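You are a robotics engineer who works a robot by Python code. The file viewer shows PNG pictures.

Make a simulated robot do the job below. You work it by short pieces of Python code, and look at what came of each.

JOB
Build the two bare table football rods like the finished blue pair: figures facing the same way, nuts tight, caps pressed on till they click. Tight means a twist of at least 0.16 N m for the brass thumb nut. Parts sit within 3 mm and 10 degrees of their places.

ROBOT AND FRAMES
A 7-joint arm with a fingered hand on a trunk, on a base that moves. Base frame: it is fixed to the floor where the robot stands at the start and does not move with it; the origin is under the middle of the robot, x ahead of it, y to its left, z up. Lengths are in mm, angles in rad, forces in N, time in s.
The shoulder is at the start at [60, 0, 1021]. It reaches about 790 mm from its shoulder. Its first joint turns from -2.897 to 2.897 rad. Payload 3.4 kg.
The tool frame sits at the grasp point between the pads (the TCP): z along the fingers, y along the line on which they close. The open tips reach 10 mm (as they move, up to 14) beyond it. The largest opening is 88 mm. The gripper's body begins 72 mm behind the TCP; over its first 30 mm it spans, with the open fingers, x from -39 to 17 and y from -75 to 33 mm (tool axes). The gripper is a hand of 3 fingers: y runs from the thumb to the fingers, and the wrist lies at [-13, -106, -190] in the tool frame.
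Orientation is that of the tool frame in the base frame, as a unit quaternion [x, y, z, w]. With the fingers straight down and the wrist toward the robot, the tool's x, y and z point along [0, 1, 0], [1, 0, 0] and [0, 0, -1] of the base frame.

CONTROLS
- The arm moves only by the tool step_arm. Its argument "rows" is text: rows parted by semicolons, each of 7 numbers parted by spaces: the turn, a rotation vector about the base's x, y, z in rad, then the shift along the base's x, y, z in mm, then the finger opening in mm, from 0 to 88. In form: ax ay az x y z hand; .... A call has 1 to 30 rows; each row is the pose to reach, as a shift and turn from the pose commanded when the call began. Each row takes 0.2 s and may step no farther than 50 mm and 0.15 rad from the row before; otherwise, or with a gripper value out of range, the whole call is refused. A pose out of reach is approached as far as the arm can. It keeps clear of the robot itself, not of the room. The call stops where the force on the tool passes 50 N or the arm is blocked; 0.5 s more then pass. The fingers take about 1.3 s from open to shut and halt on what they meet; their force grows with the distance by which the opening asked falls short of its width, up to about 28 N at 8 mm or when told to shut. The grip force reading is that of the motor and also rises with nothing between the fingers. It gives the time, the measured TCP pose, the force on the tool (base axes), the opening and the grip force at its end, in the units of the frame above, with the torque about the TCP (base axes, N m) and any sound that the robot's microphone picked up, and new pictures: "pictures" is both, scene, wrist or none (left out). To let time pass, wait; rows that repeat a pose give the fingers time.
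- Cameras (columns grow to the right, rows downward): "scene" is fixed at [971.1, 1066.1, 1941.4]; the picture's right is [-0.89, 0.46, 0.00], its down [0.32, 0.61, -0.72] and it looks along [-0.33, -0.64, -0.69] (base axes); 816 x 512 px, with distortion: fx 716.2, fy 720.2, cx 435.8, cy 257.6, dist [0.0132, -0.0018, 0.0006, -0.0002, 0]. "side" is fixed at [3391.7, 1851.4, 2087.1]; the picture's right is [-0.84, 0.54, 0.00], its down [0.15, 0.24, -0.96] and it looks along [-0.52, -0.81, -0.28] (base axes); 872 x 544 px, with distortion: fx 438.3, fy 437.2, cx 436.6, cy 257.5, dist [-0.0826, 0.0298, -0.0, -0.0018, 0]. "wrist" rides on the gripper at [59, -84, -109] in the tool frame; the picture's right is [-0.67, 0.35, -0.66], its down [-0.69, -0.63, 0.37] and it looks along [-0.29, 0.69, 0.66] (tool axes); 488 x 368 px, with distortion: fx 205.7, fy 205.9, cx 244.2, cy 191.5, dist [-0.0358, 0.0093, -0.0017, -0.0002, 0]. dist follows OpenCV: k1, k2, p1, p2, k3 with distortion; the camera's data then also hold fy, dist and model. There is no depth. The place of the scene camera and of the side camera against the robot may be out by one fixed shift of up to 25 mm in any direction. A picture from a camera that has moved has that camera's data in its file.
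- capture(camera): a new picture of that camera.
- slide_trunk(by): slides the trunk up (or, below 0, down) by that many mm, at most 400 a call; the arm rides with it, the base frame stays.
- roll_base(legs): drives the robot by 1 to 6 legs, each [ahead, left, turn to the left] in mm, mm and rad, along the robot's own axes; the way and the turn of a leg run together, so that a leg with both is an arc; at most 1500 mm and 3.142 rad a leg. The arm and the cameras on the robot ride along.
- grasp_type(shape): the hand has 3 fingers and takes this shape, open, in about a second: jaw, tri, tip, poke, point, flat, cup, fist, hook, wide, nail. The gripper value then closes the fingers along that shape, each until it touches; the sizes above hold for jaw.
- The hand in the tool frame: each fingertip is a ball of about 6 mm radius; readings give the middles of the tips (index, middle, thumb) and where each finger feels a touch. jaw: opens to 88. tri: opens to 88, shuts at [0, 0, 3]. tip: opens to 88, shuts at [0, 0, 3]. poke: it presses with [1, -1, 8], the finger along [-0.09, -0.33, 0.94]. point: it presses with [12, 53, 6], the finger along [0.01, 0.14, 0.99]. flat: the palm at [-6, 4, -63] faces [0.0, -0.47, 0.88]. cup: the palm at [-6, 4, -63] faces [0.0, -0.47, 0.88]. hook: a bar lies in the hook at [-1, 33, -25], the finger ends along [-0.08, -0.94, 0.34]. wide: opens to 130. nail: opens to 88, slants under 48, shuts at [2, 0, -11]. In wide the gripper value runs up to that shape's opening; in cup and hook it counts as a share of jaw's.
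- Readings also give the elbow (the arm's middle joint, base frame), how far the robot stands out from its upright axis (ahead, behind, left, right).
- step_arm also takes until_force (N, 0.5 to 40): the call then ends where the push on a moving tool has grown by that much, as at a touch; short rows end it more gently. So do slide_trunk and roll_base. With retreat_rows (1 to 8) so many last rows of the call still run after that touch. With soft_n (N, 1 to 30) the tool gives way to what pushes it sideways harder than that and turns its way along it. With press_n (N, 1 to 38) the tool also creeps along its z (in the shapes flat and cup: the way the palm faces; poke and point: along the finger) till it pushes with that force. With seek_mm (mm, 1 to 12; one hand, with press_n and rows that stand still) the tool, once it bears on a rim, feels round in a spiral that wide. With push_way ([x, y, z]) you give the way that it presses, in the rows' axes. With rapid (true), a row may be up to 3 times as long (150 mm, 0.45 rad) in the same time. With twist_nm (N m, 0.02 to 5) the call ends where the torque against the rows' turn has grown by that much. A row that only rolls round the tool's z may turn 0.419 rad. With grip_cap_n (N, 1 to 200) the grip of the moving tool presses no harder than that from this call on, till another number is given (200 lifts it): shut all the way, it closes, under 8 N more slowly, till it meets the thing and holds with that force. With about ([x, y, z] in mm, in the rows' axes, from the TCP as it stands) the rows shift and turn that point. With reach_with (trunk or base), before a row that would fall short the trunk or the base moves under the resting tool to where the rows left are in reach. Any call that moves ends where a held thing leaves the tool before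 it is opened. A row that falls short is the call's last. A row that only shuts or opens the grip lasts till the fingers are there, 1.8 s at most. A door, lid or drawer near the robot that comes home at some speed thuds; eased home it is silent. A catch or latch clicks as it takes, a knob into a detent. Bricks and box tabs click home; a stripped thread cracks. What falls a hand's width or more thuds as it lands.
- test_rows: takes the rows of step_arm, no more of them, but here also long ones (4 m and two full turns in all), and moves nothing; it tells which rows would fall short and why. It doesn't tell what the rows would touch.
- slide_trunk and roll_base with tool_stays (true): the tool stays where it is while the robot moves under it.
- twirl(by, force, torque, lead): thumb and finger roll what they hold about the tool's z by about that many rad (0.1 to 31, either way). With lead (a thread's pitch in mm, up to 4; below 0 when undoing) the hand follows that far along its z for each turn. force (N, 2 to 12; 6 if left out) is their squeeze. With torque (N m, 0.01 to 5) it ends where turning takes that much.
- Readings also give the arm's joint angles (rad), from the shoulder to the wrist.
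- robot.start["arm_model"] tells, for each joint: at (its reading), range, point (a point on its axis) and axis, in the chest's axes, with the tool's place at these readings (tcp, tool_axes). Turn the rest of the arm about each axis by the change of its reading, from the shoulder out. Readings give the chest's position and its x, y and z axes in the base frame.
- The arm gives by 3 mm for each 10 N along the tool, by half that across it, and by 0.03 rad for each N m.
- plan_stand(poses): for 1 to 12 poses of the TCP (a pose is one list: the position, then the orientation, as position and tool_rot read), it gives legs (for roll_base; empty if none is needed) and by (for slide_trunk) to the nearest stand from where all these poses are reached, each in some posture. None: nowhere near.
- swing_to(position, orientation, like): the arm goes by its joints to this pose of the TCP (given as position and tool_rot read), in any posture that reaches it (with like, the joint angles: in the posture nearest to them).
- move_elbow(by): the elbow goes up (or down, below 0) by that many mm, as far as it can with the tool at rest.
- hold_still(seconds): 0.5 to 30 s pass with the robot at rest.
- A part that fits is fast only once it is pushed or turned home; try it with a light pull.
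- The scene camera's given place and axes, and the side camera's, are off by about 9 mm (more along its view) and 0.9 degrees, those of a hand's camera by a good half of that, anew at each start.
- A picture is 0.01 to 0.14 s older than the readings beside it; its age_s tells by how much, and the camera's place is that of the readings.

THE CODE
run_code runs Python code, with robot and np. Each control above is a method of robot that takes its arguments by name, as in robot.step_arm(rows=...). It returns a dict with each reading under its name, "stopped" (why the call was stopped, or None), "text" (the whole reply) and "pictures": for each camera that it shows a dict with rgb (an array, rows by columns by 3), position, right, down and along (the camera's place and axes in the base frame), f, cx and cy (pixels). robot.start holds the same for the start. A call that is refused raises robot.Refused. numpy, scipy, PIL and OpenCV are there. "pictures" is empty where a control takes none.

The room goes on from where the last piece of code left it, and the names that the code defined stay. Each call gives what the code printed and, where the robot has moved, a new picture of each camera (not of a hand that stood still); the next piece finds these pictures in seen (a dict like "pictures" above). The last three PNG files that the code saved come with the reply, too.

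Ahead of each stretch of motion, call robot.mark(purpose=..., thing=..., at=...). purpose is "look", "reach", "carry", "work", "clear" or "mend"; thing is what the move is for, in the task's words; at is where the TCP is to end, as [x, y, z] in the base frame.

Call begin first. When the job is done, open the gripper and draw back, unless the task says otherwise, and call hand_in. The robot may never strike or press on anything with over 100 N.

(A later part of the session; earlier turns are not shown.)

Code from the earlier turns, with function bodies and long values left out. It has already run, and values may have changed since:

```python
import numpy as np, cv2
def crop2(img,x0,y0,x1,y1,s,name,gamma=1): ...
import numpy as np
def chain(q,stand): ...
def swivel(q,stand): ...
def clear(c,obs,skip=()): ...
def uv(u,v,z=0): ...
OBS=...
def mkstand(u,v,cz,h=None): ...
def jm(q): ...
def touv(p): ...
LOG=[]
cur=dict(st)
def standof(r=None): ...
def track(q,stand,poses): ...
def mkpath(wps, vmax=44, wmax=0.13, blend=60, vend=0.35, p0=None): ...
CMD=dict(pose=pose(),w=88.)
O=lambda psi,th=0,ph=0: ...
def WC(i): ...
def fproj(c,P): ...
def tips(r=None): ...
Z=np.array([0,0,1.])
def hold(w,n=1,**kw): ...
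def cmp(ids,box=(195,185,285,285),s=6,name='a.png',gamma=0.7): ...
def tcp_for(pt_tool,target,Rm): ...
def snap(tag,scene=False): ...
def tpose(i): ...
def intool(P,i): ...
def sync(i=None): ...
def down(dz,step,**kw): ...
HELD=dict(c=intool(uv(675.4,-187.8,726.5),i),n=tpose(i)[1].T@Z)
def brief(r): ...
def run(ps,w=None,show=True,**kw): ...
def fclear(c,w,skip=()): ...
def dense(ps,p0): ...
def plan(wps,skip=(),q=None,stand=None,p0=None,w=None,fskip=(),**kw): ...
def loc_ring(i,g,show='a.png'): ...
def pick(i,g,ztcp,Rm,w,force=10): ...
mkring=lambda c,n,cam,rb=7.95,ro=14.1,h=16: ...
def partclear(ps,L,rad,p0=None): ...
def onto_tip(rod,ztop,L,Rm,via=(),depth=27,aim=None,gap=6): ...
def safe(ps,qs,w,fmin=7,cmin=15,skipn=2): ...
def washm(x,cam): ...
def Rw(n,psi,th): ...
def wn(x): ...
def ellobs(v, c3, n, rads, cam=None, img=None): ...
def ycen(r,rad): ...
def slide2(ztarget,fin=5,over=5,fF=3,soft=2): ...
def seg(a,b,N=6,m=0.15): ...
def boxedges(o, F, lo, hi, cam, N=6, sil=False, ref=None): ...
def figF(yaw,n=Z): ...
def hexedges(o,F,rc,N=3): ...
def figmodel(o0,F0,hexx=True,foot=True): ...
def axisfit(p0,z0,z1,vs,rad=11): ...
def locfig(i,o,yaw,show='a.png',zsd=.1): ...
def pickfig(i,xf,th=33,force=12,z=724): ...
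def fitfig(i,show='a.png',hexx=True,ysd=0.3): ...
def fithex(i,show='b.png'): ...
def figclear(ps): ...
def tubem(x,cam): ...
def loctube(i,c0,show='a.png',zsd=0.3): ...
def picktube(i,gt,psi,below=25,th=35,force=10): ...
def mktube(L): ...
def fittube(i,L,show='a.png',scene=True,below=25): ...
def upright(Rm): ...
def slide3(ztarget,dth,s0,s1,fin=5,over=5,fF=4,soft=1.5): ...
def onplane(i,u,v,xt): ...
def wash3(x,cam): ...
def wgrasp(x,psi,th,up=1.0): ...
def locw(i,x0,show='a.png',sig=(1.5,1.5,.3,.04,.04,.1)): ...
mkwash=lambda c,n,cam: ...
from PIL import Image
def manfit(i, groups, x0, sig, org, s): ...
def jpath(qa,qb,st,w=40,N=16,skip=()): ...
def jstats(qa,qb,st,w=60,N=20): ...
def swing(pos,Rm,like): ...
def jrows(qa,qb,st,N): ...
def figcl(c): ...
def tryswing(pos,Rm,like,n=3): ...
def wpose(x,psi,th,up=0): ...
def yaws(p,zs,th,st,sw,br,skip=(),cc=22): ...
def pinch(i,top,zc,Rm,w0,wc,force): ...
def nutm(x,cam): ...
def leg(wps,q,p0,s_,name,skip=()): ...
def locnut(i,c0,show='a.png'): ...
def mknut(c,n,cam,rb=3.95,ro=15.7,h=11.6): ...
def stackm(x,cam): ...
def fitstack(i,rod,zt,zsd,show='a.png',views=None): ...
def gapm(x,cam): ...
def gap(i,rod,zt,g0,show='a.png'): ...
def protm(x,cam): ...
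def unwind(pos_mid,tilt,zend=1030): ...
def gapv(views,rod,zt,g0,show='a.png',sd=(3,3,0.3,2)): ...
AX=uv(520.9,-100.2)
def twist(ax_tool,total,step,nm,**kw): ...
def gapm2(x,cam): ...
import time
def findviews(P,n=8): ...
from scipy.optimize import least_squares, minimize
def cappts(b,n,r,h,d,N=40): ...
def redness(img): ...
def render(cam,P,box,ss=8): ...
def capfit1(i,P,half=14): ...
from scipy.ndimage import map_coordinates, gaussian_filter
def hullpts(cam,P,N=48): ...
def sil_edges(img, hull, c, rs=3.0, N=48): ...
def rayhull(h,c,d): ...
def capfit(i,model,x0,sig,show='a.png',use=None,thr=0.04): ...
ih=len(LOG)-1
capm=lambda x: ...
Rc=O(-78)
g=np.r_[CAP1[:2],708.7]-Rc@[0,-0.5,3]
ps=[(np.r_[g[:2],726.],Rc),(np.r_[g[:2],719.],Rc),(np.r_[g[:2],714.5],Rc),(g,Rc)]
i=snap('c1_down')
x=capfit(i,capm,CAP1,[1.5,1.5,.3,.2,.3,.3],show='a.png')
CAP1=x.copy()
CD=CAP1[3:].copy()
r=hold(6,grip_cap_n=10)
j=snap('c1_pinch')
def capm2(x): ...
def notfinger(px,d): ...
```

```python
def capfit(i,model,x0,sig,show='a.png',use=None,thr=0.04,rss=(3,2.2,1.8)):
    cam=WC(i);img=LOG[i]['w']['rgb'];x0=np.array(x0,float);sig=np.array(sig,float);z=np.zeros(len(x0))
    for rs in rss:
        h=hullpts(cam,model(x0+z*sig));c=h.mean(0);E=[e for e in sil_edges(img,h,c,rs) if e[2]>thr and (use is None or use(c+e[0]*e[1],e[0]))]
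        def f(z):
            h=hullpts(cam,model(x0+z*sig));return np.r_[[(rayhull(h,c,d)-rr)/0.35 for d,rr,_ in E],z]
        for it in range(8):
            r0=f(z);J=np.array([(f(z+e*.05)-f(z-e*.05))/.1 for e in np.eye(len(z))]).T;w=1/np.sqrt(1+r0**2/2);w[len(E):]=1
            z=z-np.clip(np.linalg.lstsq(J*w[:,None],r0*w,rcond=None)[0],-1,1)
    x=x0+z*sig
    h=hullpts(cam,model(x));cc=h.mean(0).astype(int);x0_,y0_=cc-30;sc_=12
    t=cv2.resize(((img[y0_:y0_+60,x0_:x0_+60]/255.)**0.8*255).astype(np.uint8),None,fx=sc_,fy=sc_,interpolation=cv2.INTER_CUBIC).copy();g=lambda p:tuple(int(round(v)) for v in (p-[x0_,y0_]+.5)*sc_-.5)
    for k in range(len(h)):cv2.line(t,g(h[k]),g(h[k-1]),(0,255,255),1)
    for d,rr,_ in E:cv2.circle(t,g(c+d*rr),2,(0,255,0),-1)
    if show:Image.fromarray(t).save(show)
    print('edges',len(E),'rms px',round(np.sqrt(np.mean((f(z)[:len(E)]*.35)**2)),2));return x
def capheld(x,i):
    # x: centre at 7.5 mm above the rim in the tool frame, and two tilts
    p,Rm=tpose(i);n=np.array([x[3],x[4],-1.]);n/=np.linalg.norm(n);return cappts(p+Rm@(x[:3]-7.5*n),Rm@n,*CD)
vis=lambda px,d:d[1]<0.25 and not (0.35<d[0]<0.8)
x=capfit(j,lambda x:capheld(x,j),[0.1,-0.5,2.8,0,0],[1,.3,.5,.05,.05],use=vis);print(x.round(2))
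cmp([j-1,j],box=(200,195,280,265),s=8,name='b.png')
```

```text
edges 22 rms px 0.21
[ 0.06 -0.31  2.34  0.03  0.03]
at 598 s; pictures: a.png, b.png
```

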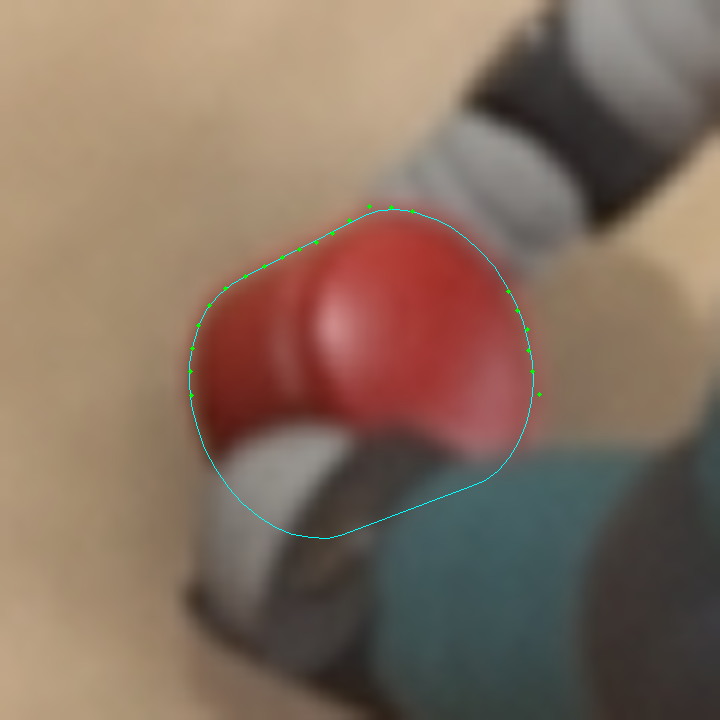

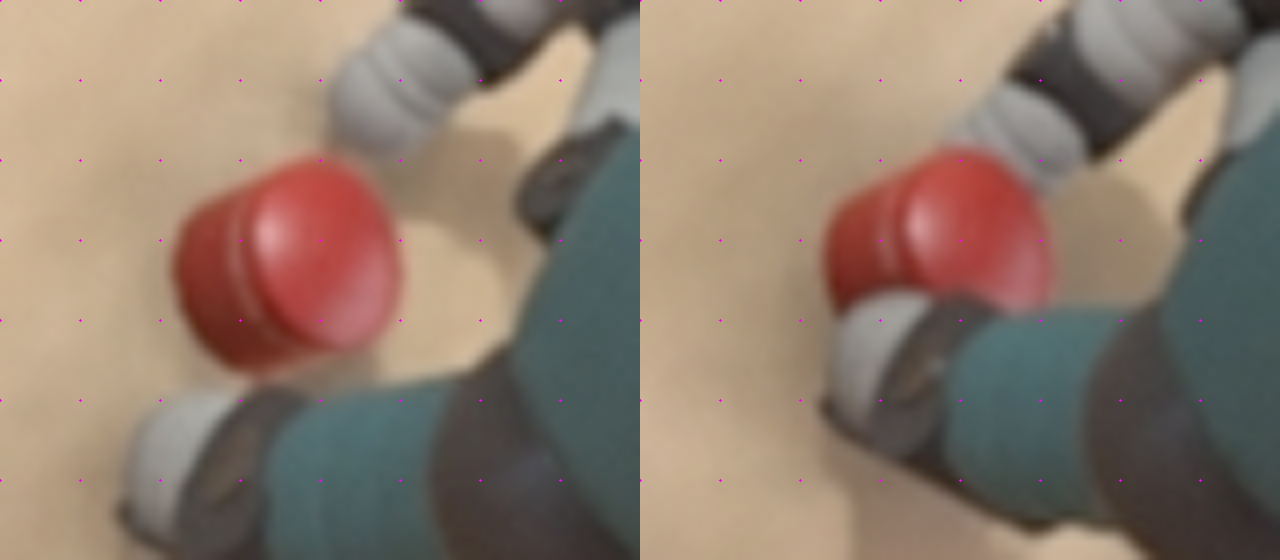

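```python
HELD.clear();HELD.update(c=np.array([0.1,-0.35,2.5-6.5]),n=np.array([0,0,-1.]))   # top of the cap; 14 mm long
RIM=np.array([0.0,-0.4,10.0])
sync(j);p0,R0=CMD['pose'];Rs=O(-84)
a=tcp_for(RIM,np.r_[AX[:2],1015.5],Rs)
wps=[(p0+[0,0,50],R0),(uv(425,-215,940),O(-80)),(uv(480,-118,1052),Rs),(a+[0,0,14],Rs),(a,Rs)]
ps,qs=plan(wps,w=14,blend=40);partclear(ps,14,9)
safe(ps,qs,14,fmin=5,cmin=15)
robot.mark(purpose='carry',thing='red cap to the short rod',at=[float(v) for v in a])
r=run(ps,w=6);brief(r)
i=snap('c1_overS',True)
x=capfit(i,lambda x:capheld(x,i),[0.1,-0.35,2.5,0,0],[1,.3,.5,.05,.05],use=vis,thr=0.015);print(x.round(2))
cmp([j,i],box=(170,185,280,275),s=7,name='b.png')
```

```text
rows 13 minclear (40, 'Snut', 'cam') at 5 jm 0.27 at 5 min|q6| 0.64 end q [ 0.89  0.29  0.96  1.89  2.19 -1.24 -1.22] sw 0.25 maxdq 0.24
   fingers (10, 'S') at 12 [84, 95, 91, 85, 73, 63, 54, 43, 26, 28, 37, 22, 10]
   part [84, 87, 94, 88, 84, 81, 80, 69, 51, 40, 29, 18, 5] min 5
t 601.2 uv [ 521.3 -100.4 1026.8] F [0.4, -0.7, -0.7] w 13.4 10.1 q [ 0.89  0.3   0.96  1.87  2.19 -1.25 -1.23] sw 0.26 cz 1081.5 
   stop: - | sound: [] tips [[-0.8, 11.3, 2.9], [-7.1, -2.3, -49.2], [-0.4, -12.5, 2.9]] touch [[1.2, 7.8, 3.1], None, [-0.5, -8.5, 1.8]]
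edges 21 rms px 0.28
[-0.04 -0.13  1.97  0.02  0.02]
at 601 s; pictures: scene, wrist, side, a.png, b.png
```

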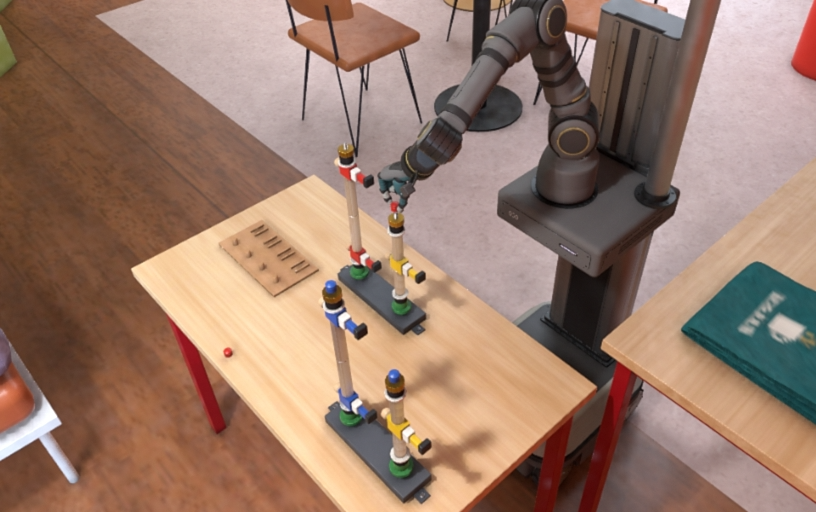

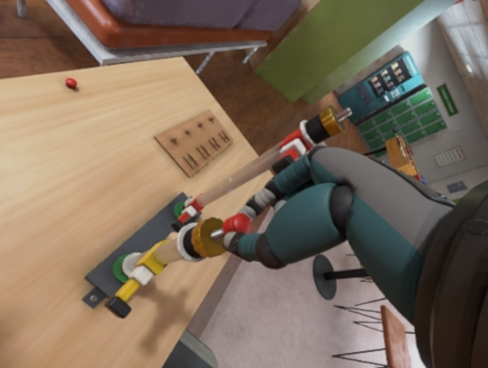

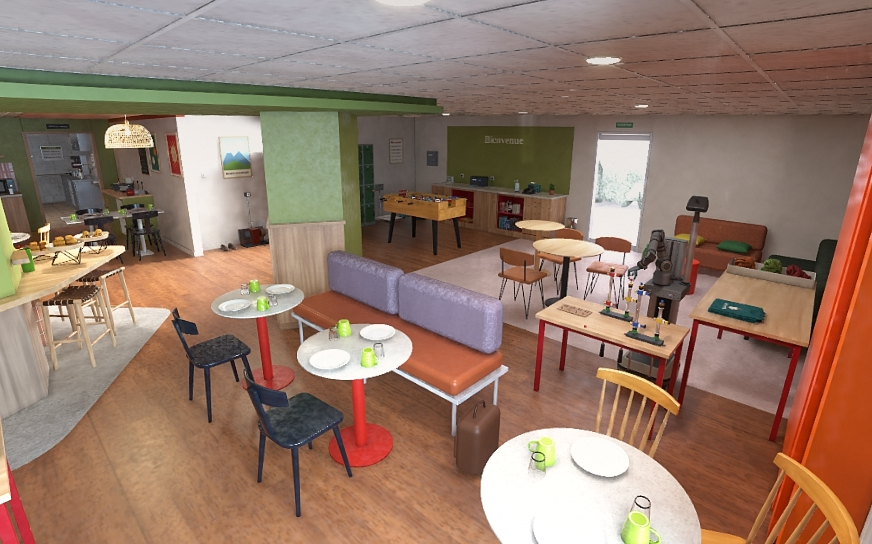

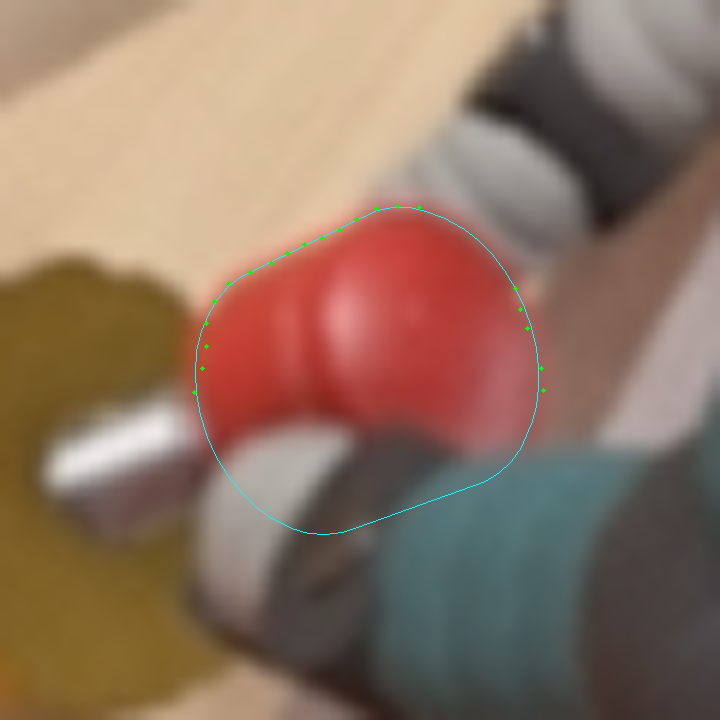

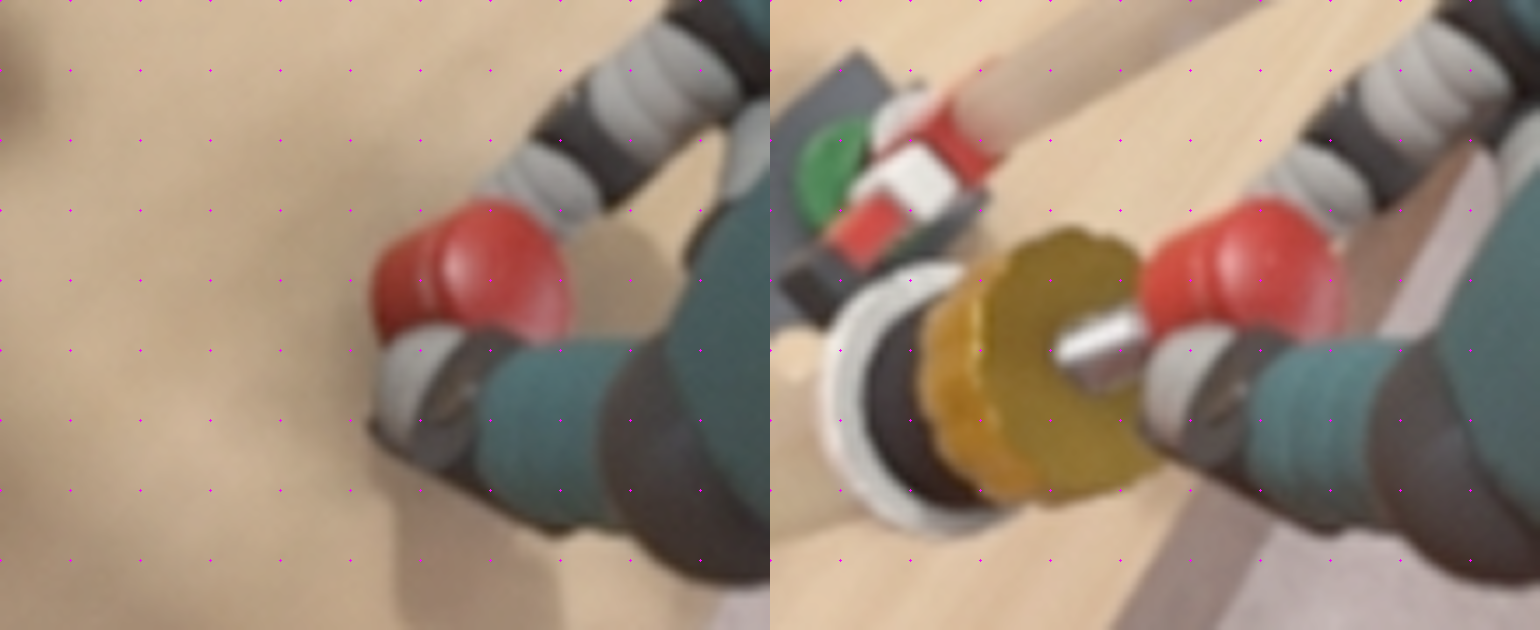

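```python
iS=i
xg=gap(iS,AX,980.,1.6,show='a.png')
print('axis in tool at rim height',intool(np.r_[xg[:2],1007.5],iS).round(2),'tool z tilt',np.degrees(tpose(iS)[1][:2,2]).round(2))
crop2(LOG[iS]['w']['rgb'],285,90,365,160,12,'b.png',0.6)
```

```text
axis [ 520.7 -100.8  980.1] gap 1.71 nut top in tool [-0.4 -0.3 33.1]
axis in tool at rim height [-0.4  -0.35 19.  ] tool z tilt [-0.23  0.05]
at 601 s; pictures: a.png, b.png
```

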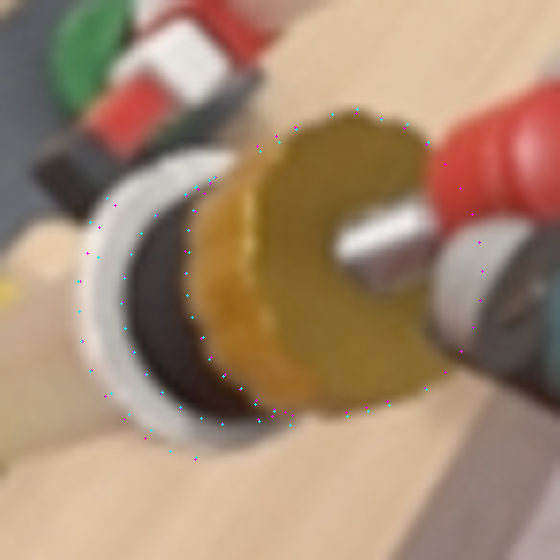

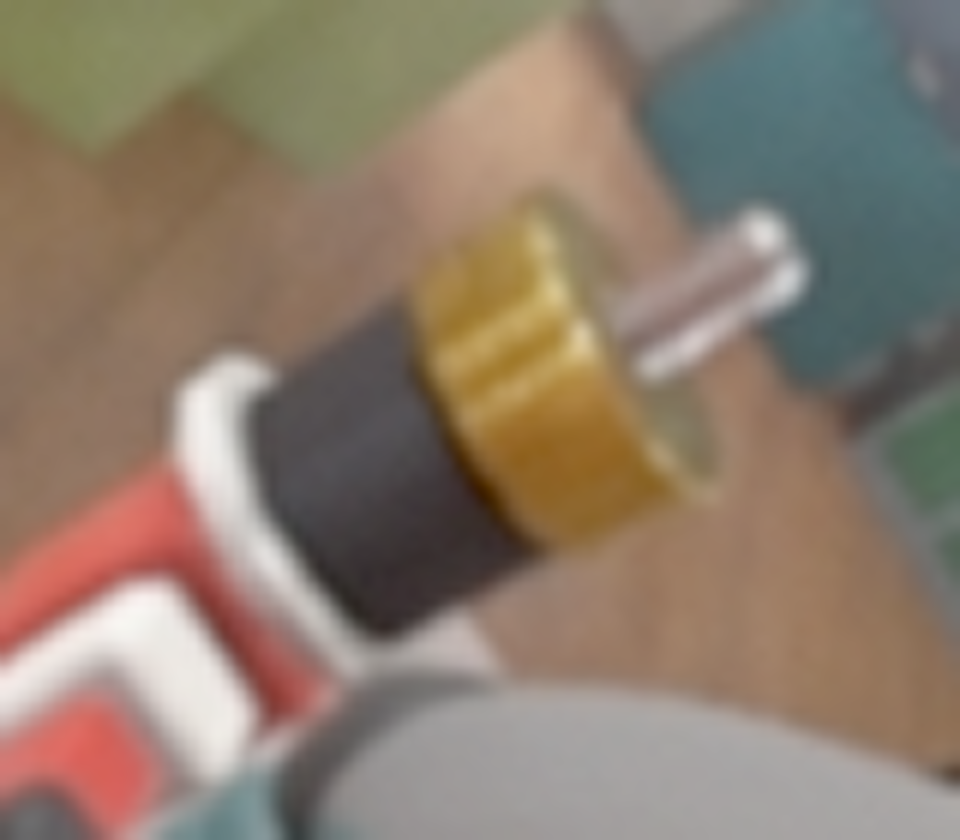

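```python
sync(iS);p0,R0=CMD['pose']
a=tcp_for(np.array([0,-0.3,9.7]),np.r_[xg[:2],1007.5],R0)
robot.mark(purpose='carry',thing='red cap onto the short rod',at=[float(v) for v in a-[0,0,10]])
ps=[(np.r_[a[:2],z],R0) for z in np.arange(p0[2]-4,a[2]-11.6,-2.5)]
print([round(p[2],1) for p,_ in ps],a)
r=run(ps,w=6,until_force=3,grip_cap_n=15);brief(r)
i=snap('c1_touch');print('rim below tip',round(1007.5-(tpose(i)[0][2]-9.7),1),LOG[i]['r'].get('mean force'))
cmp([iS,i],box=(170,185,280,275),s=7,name='b.png')
```

```text
[np.float64(1022.5), np.float64(1020.0), np.float64(1017.5), np.float64(1015.0), np.float64(1012.5), np.float64(1010.0), np.float64(1007.5)] [ 528.93269713   41.16971006 1017.19923388]
t 603.4 uv [ 520.9  -99.5 1010.3] F [-0.8, 0.1, 1.9] w 11.4 15.3 q [ 0.86  0.33  0.94  1.9   2.15 -1.23 -1.18] sw 0.28 cz 1081.5 | STOP stopped in row 7: the force on the tool changed by as much as was asked; the commanded pos
   stop: stopped in row 7: the force on the tool  | sound: [] tips [[1.2, 10.8, 3.0], [-7.1, -2.3, -49.2], [-0.9, -12.0, 1.8]] touch [[1.1, 7.7, 2.4], None, [-1.2, -8.2, 1.7]]
rim below tip 7.7 None
at 603 s; pictures: scene, wrist, side, b.png
```

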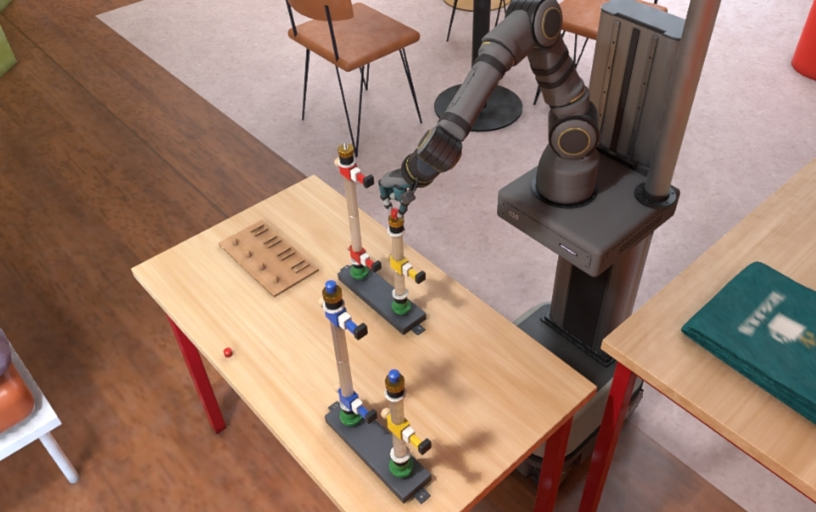

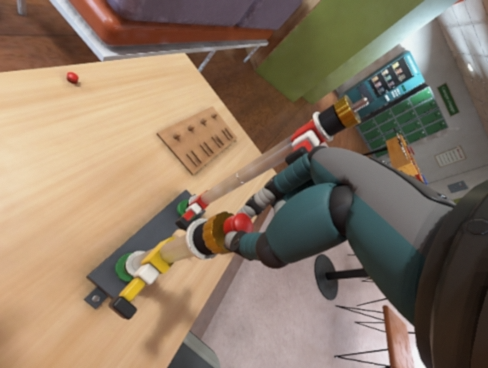

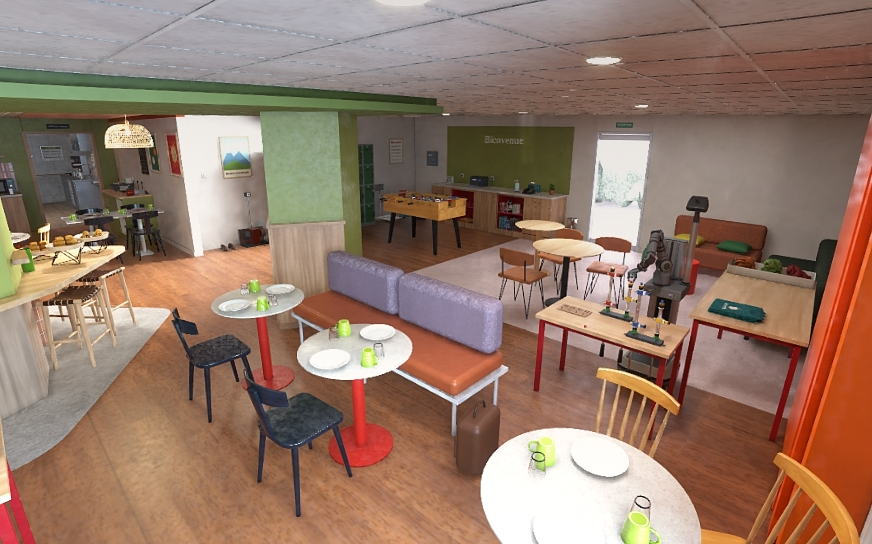

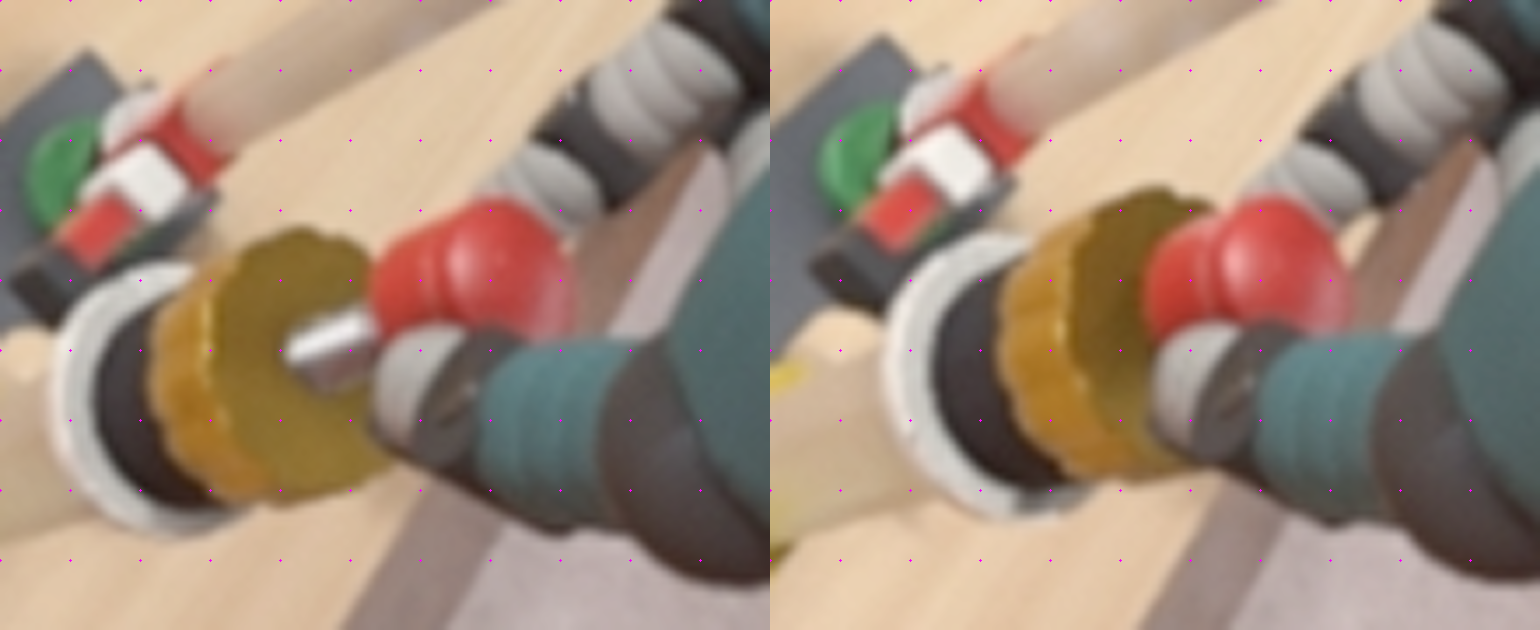

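```python
p0,R0=CMD['pose']
robot.mark(purpose='work',thing='press the red cap onto the short rod till it clicks',at=[float(v) for v in p0-[0,0,5]])
r=down(10,1.25,w=4,until_force=16,grip_cap_n=18);brief(r);print(r['text'])
i=snap('c1_press');print('rim below tip',round(1007.5-(tpose(i)[0][2]-9.7),1),LOG[i]['r'].get('mean force'),LOG[i]['r']['fingertips'])
cmp([i-1,i],box=(170,185,280,275),s=7,name='b.png')
```

```text
t 605.3 uv [ 521.   -99.8 1005.6] F [-1.4, 0.3, 13.5] w 11.5 18.0 q [ 0.86  0.34  0.93  1.91  2.13 -1.22 -1.17] sw 0.28 cz 1080.2 
   EXTRA {'heard': 'snap'}
   stop: - | sound: ['heard: snap'] tips [[0.1, 11.4, 3.2], [-7.1, -2.3, -49.2], [-0.1, -12.0, 2.4]] touch [[1.2, 9.1, 4.2], None, [0.0, -8.1, 1.5]]
t: 605.3
position: [528.8, 42.5, 1005.6]
tool_rot: [0.982, 0.188, 0.002, 0.001]
force: [-1.4, 0.3, 13.5]
wrist_torque: [-0.04, -0.01, 0.01]
width: 11.5
finger_force: 18.0
shape: tip
fingertips: [[0.1, 11.4, 3.2], [-7.1, -2.3, -49.2], [-0.1, -12.0, 2.4]]
touch: [[1.2, 9.1, 4.2], -, [0.0, -8.1, 1.5]]
joint angles: [0.859, 0.339, 0.934, 1.906, 2.135, -1.22, -1.168]
elbow: [220.0, 12.0, 1320.3]
joints allow a turn about the tool's z of: [4.712, -0.873]
trunk travel left (down, up): [-554.0, 36.0]
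robot x, y, heading: [60.7, 37.4, 0.267]
stands out: [520.0, 265.0, 275.0, 265.0]
chest position: [58.0, 34.4, 1080.2]
chest axes: [[0.9636, 0.2674, 0.0014], [-0.2674, 0.9636, -0.0007], [-0.0015, 0.0003, 1.0]]
heard: snap
rim below tip 11.7 None [[0.1, 11.4, 3.2], [-7.1, -2.3, -49.2], [-0.1, -12.0, 2.4]]
at 605 s; pictures: scene, wrist, side, b.png
```

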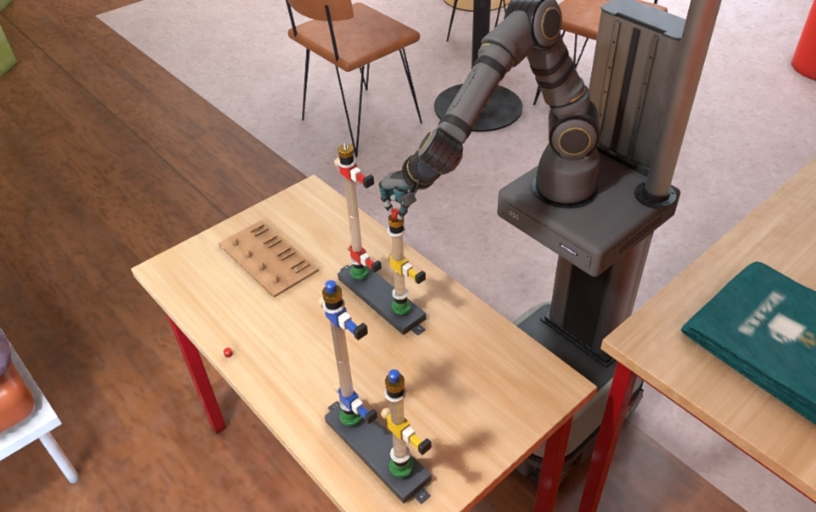

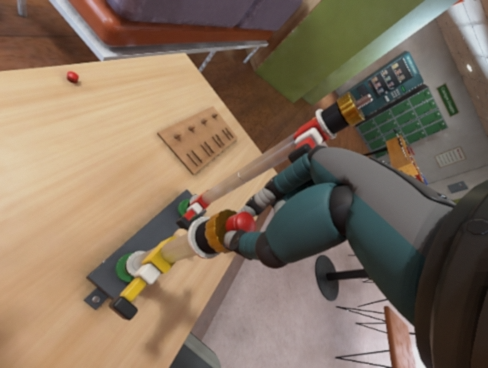

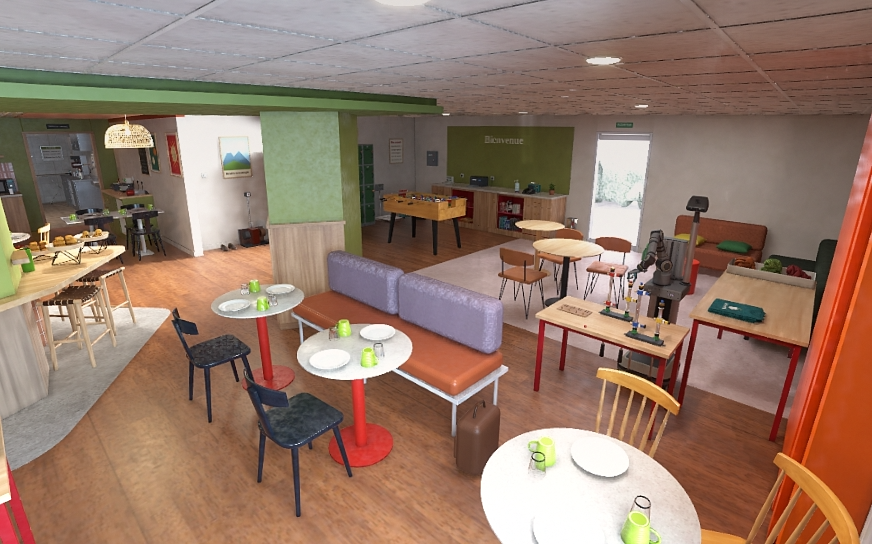

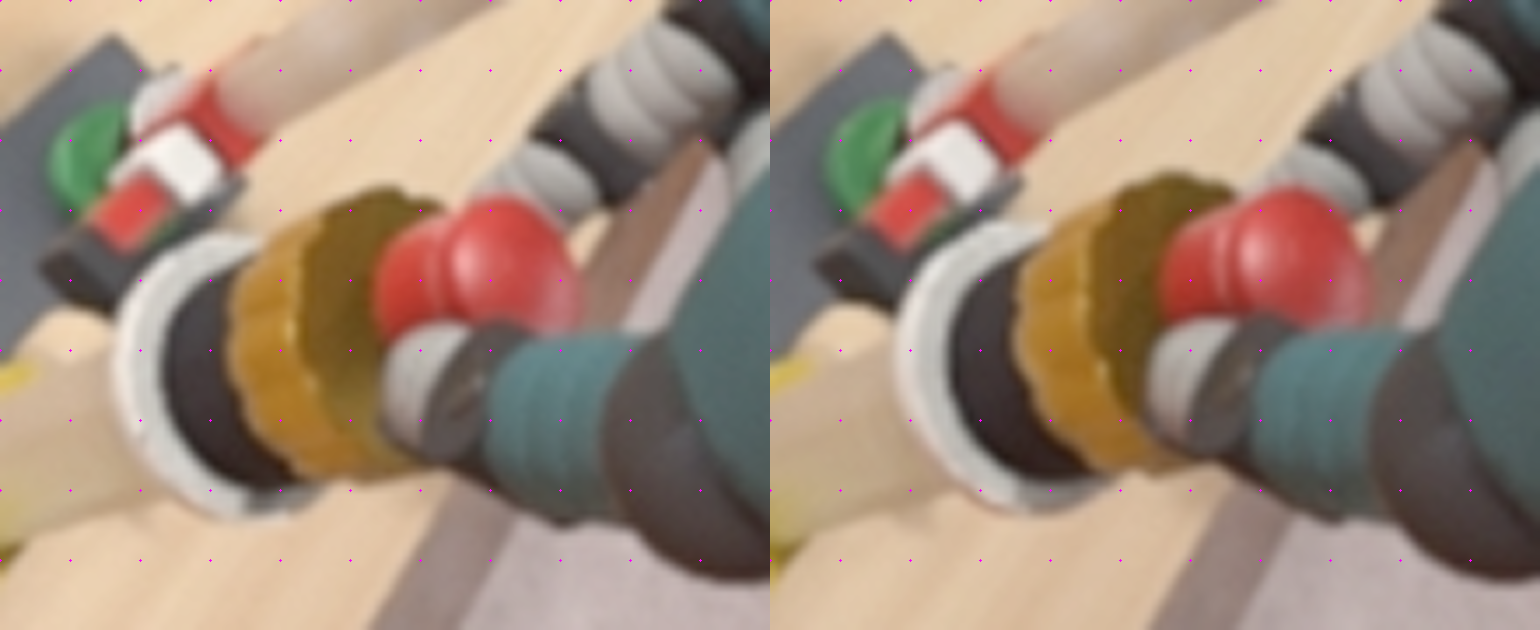

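```python
p0,R0=CMD['pose']
robot.mark(purpose='work',thing='try the red cap on the short rod with a light pull',at=[float(p0[0]),float(p0[1]),1008.2])
r=run([(np.r_[p0[:2],z],R0) for z in (1004,1006.5,1008.2)],w=4);brief(r)
i=snap('c1_pull');print(touv(tpose(i)[0]),LOG[i]['r'].get('mean force'),LOG[i]['r']['force'])
cmp([i-1,i],box=(170,185,280,275),s=7,name='b.png')
```

```text
t 606.2 uv [ 520.1  -99.8 1006.4] F [-1.4, -0.4, 0.3] w 11.4 17.7 q [ 0.86  0.33  0.94  1.9   2.15 -1.22 -1.18] sw 0.28 cz 1080.2 
   stop: - | sound: [] tips [[-0.8, 9.8, 3.6], [-7.1, -2.3, -49.2], [-0.1, -12.0, 2.4]] touch [[0.7, 7.9, 2.7], None, [-0.3, -9.0, 2.2]]
[ 520.6 -100.4 1006.7] None [-1.4, -0.4, 0.3]
at 606 s; pictures: scene, wrist, side, b.png
```

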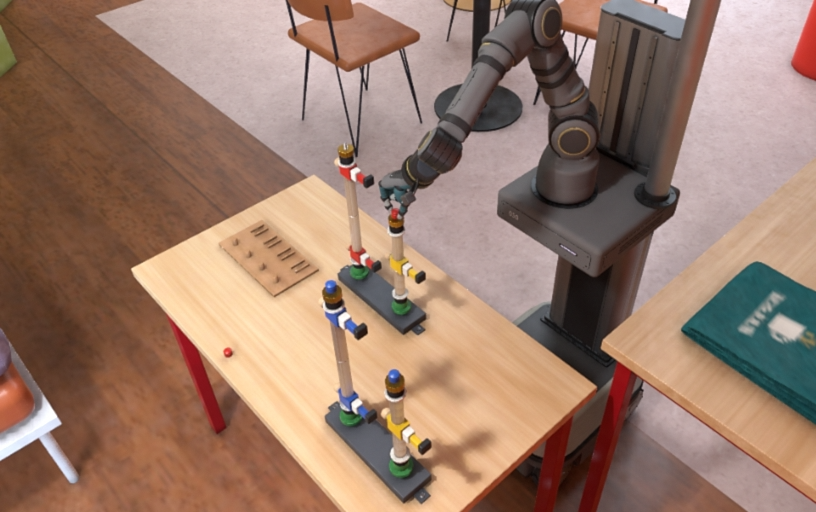

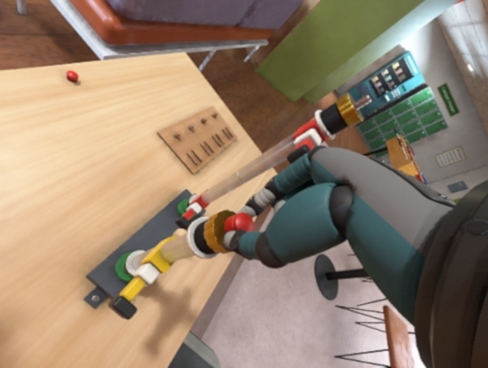

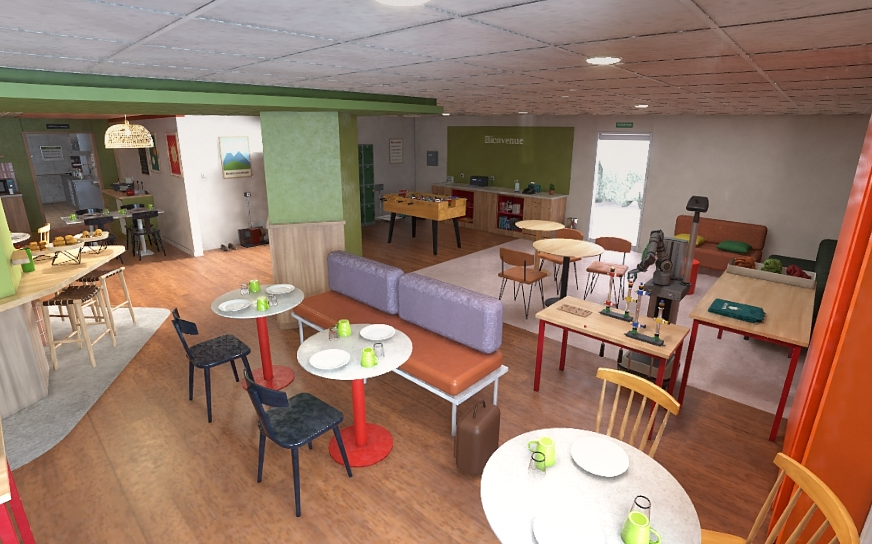

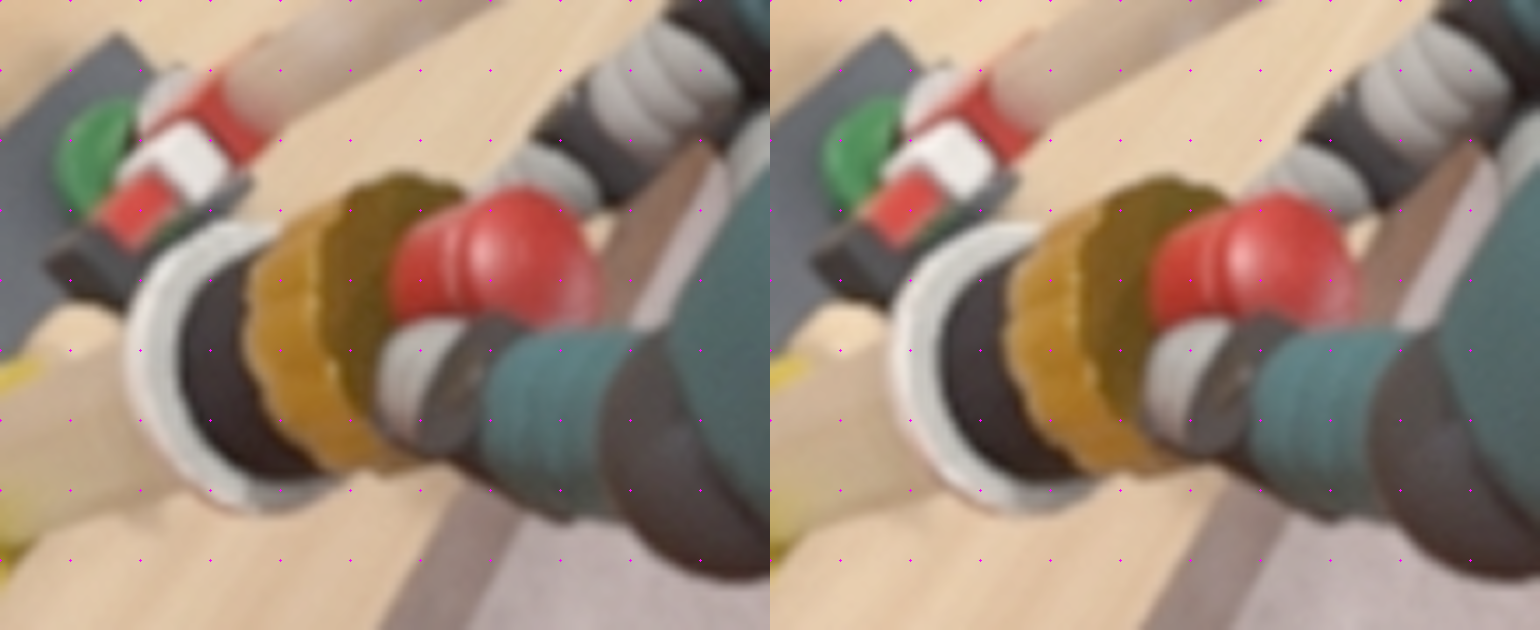

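```python
r=down(-2.4,0.8,w=4,until_force=2.5);brief(r)
i=snap('c1_pull2');print(touv(tpose(i)[0]),LOG[i]['r'].get('mean force'),LOG[i]['r']['force'])
cmp([i-1,i],box=(170,185,280,275),s=7,name='b.png')
```

```text
t 607.3 uv [ 520.3  -99.8 1006.7] F [-2.0, 0.3, -0.5] w 11.3 18.2 q [ 0.86  0.33  0.94  1.9   2.14 -1.22 -1.18] sw 0.28 cz 1080.4 | STOP stopped in row 3: the force on the tool changed by as much as was asked; the commanded pos
   stop: stopped in row 3: the force on the tool  | sound: [] tips [[-0.8, 9.8, 3.6], [-7.1, -2.3, -49.2], [-0.1, -12.0, 2.4]] touch [[1.3, 7.1, 3.4], None, [0.1, -9.1, 2.0]]
[ 520.8 -100.4 1006.9] None [-2.0, 0.3, -0.5]
at 607 s; pictures: scene, wrist, side, b.png
```

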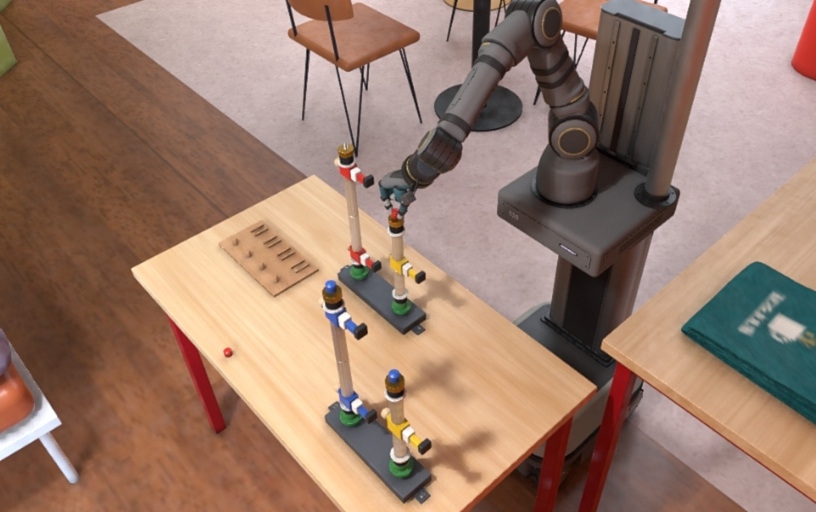

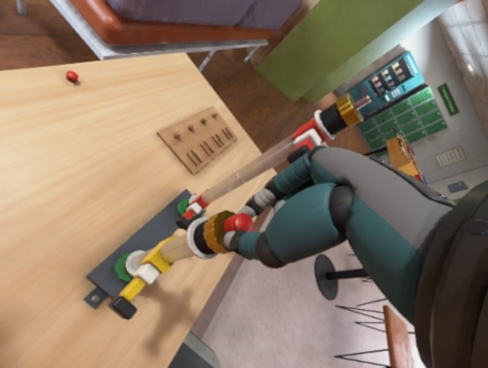

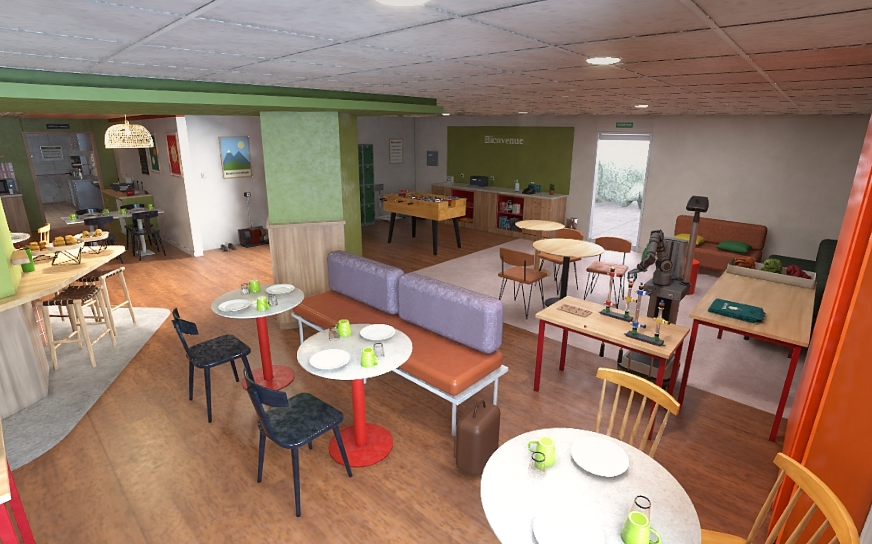

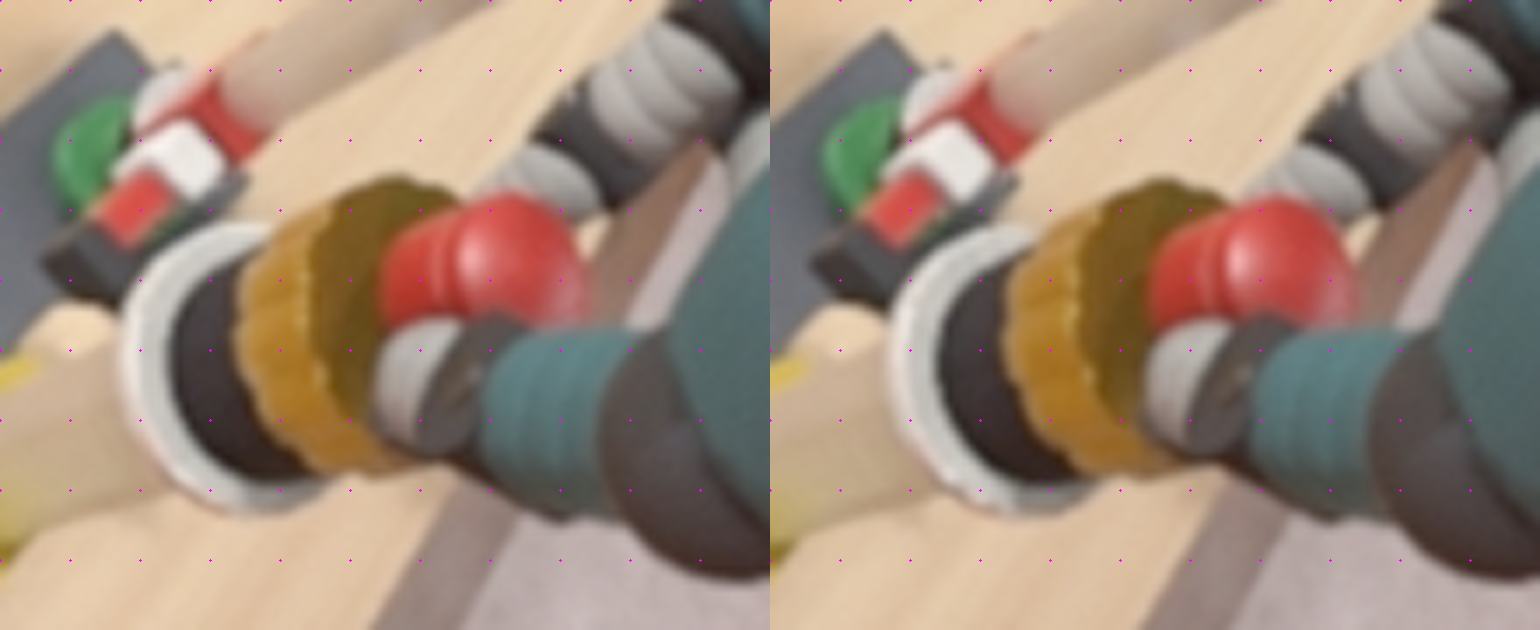

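```python
OBS['Scap']=(np.r_[AX[:2],1003.],np.r_[AX[:2],1005.],9)
C2=uv(864.4,-280.2,701)
sync();p0,R0=CMD['pose'];q0=np.array(cur['joint angles']);st0=standof()
psA=mkpath([(np.r_[p0[:2],1130.],R0)],p0=CMD['pose']);qA=track(q0,st0,psA)[-1]
print(qA.round(2),swivel(qA,st0), touv(np.r_[st0[:2],0]))
def ev(qs,st,skip=()):
    cl=[clear(chain(x,st),OBS,skip) for x in qs];k=int(np.argmin([c[0] for c in cl]))
    return cl[k],round(min(jm(x) for x in qs),2),round(min(abs(x[5]) for x in qs),2)
def reach_err(qs,ps,st):return max(np.linalg.norm(chain(q,st)['p']-p[0]) for q,p in zip(qs,ps))
res=[]
t0=time.time()
for (bu,bv) in [(130,-335),(170,-335),(210,-335),(130,-400),(170,-230),(210,-150)]:
    st=mkstand(bu,bv,st0[3]);c=chain(qA,st);pB=(c['p'],c['R'])
    for psi in (-84,-60,-40,-20):
        Rc=O(psi)
        try:
            ps=mkpath([(uv(800,min(-300,touv(pB[0])[1]*0.4-180) if bv<-300 else -280,1000 if bv<-300 else 1100),O((psi-84)/2)),(C2+[0,0,90],Rc),(C2+[0,0,11],Rc)],p0=pB,blend=40);qs=track(qA,st,ps)
            print((bu,bv),psi,len(ps),ev(qs,st),'err',round(reach_err(qs,ps,st),1),qs[-1].round(2),'sw',round(swivel(qs[-1],st),2))
        except Exception as e:print((bu,bv),psi,'ERR',e)
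print(time.time()-t0)
```

```text
[ 0.95  0.16  1.01  1.64  2.35 -1.43 -1.5 ] 0.16321736796149555 [65.4 16.7  0. ]
(130, -335) -84 15 ((-53, 'Lfig2', 'fore'), 0.22, np.float64(1.48)) err 136.9 [-0.13  1.63  0.7   0.25  1.74 -1.49 -1.26] sw 0.71
(130, -335) -60 15 ((-51, 'Lfig2', 'fore'), 0.08, np.float64(1.23)) err 94.0 [-0.15  1.75  0.72  0.12  1.7  -1.23 -1.62] sw -2.41
(130, -335) -40 15 ((-38, 'Lfig2', 'fore'), 0.33, np.float64(0.95)) err 61.1 [-0.02  1.7   0.73  0.36  1.64 -0.95 -1.79] sw 0.75
(130, -335) -20 15 ((-30, 'Lfig2', 'fore'), 0.25, np.float64(0.72)) err 40.7 [ 0.01  1.79  0.86  0.28  1.67 -0.72 -2.24] sw 0.89
(170, -335) -84 14 ((-60, 'Lfig2', 'fore'), 0.15, np.float64(1.47)) err 99.1 [-0.17  1.69  0.69  0.19  1.75 -1.49 -1.26] sw -2.44
(170, -335) -60 14 ((-60, 'Lfig2', 'fore'), 0.23, np.float64(1.17)) err 45.6 [-0.13  1.74  0.71  0.26  1.67 -1.17 -1.5 ] sw 0.73
(170, -335) -40 14 ((-42, 'Lfig2', 'fore'), 0.12, np.float64(0.92)) err 14.2 [-0.13  1.83  0.79  0.15  1.64 -0.92 -1.85] sw -2.34
(170, -335) -20 14 ((-9, 'Lfig2', 'fore'), 0.41, np.float64(0.68)) err 0.1 [ 0.1   1.65  0.76  0.62  1.54 -0.68 -1.94] sw 0.81
(210, -335) -84 14 ((-70, 'Lfig2', 'upper'), 0.24, np.float64(1.44)) err 49.9 [-0.16  1.72  0.69  0.28  1.76 -1.44 -1.16] sw 0.71
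(210, -335) -60 14 ((-56, 'Lfig2', 'upper'), 0.09, np.float64(1.15)) err 2.5 [-0.21  1.84  0.74  0.13  1.68 -1.15 -1.52] sw -2.39
(210, -335) -40 14 ((-3, 'Lfig2', 'upper'), 0.53, np.float64(0.89)) err 0.0 [ 0.08  1.53  0.66  0.87  1.47 -0.89 -1.4 ] sw 0.71
(210, -335) -20 14 ((32, 'Lfig2', 'fore'), 0.57, np.float64(0.66)) err 0.0 [ 0.2   1.46  0.66  1.06  1.34 -0.66 -1.57] sw 0.7
(130, -400) -84 16 ((-26, 'Lfig2', 'fore'), 0.2, np.float64(1.48)) err 154.8 [-0.23  1.64  0.71  0.23  1.74 -1.56 -1.2 ] sw -2.42
(130, -400) -60 16 ((-17, 'Lfig2', 'fore'), 0.26, np.float64(1.31)) err 118.0 [-0.19  1.64  0.71  0.29  1.68 -1.31 -1.47] sw 0.72
(130, -400) -40 16 ((-21, 'Lfig2', 'fore'), 0.07, np.float64(1.03)) err 73.8 [-0.23  1.8   0.77  0.1   1.68 -1.03 -1.84] sw -2.37
(130, -400) -20 16 ((1, 'Lfig2', 'fore'), 0.22, np.float64(0.79)) err 52.0 [-0.11  1.78  0.84  0.26  1.65 -0.79 -2.13] sw 0.86
(170, -230) -84 15 ((-64, 'Lfig2', 'fore'), 0.12, np.float64(1.38)) err 77.6 [-0.02  1.73  0.71  0.16  1.71 -1.38 -1.38] sw -2.42
(170, -230) -60 15 ((-59, 'Lfig2', 'fore'), 0.3, np.float64(1.04)) err 30.4 [ 0.08  1.74  0.7   0.33  1.65 -1.04 -1.59] sw 0.73
(170, -230) -40 15 ((-61, 'Lfig2', 'fore'), 0.33, np.float64(0.8)) err 0.2 [ 0.15  1.72  0.75  0.42  1.61 -0.8  -1.87] sw 0.78
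(170, -230) -20 15 ((-49, 'Lfig2', 'fore'), 0.44, np.float64(0.57)) err 0.1 [ 0.32  1.62  0.76  0.71  1.57 -0.57 -2.1 ] sw 0.81
(210, -150) -84 14 ((-44, 'Lfig2', 'upper'), 0.23, np.float64(1.22)) err 26.6 [ 0.15  1.76  0.66  0.27  1.73 -1.22 -1.38] sw 0.68
(210, -150) -60 14 ((-58, 'Lfig2', 'upper'), 0.46, np.float64(0.91)) err 0.1 [ 0.31  1.6   0.63  0.69  1.59 -0.91 -1.48] sw 0.67
(210, -150) -40 14 ((-65, 'Lnut', 'upper'), 0.57, np.float64(0.66)) err 0.1 [ 0.45  1.49  0.61  0.95  1.46 -0.66 -1.62] sw 0.65
(210, -150) -20 15 ((-46, 'Lnut', 'upper'), 0.57, np.float64(0.43)) err 0.0 [ 0.56  1.47  0.65  1.02  1.48 -0.43 -1.98] sw 0.69
6.520541191101074
at 607 s; pictures: none, as the robot has not moved
```

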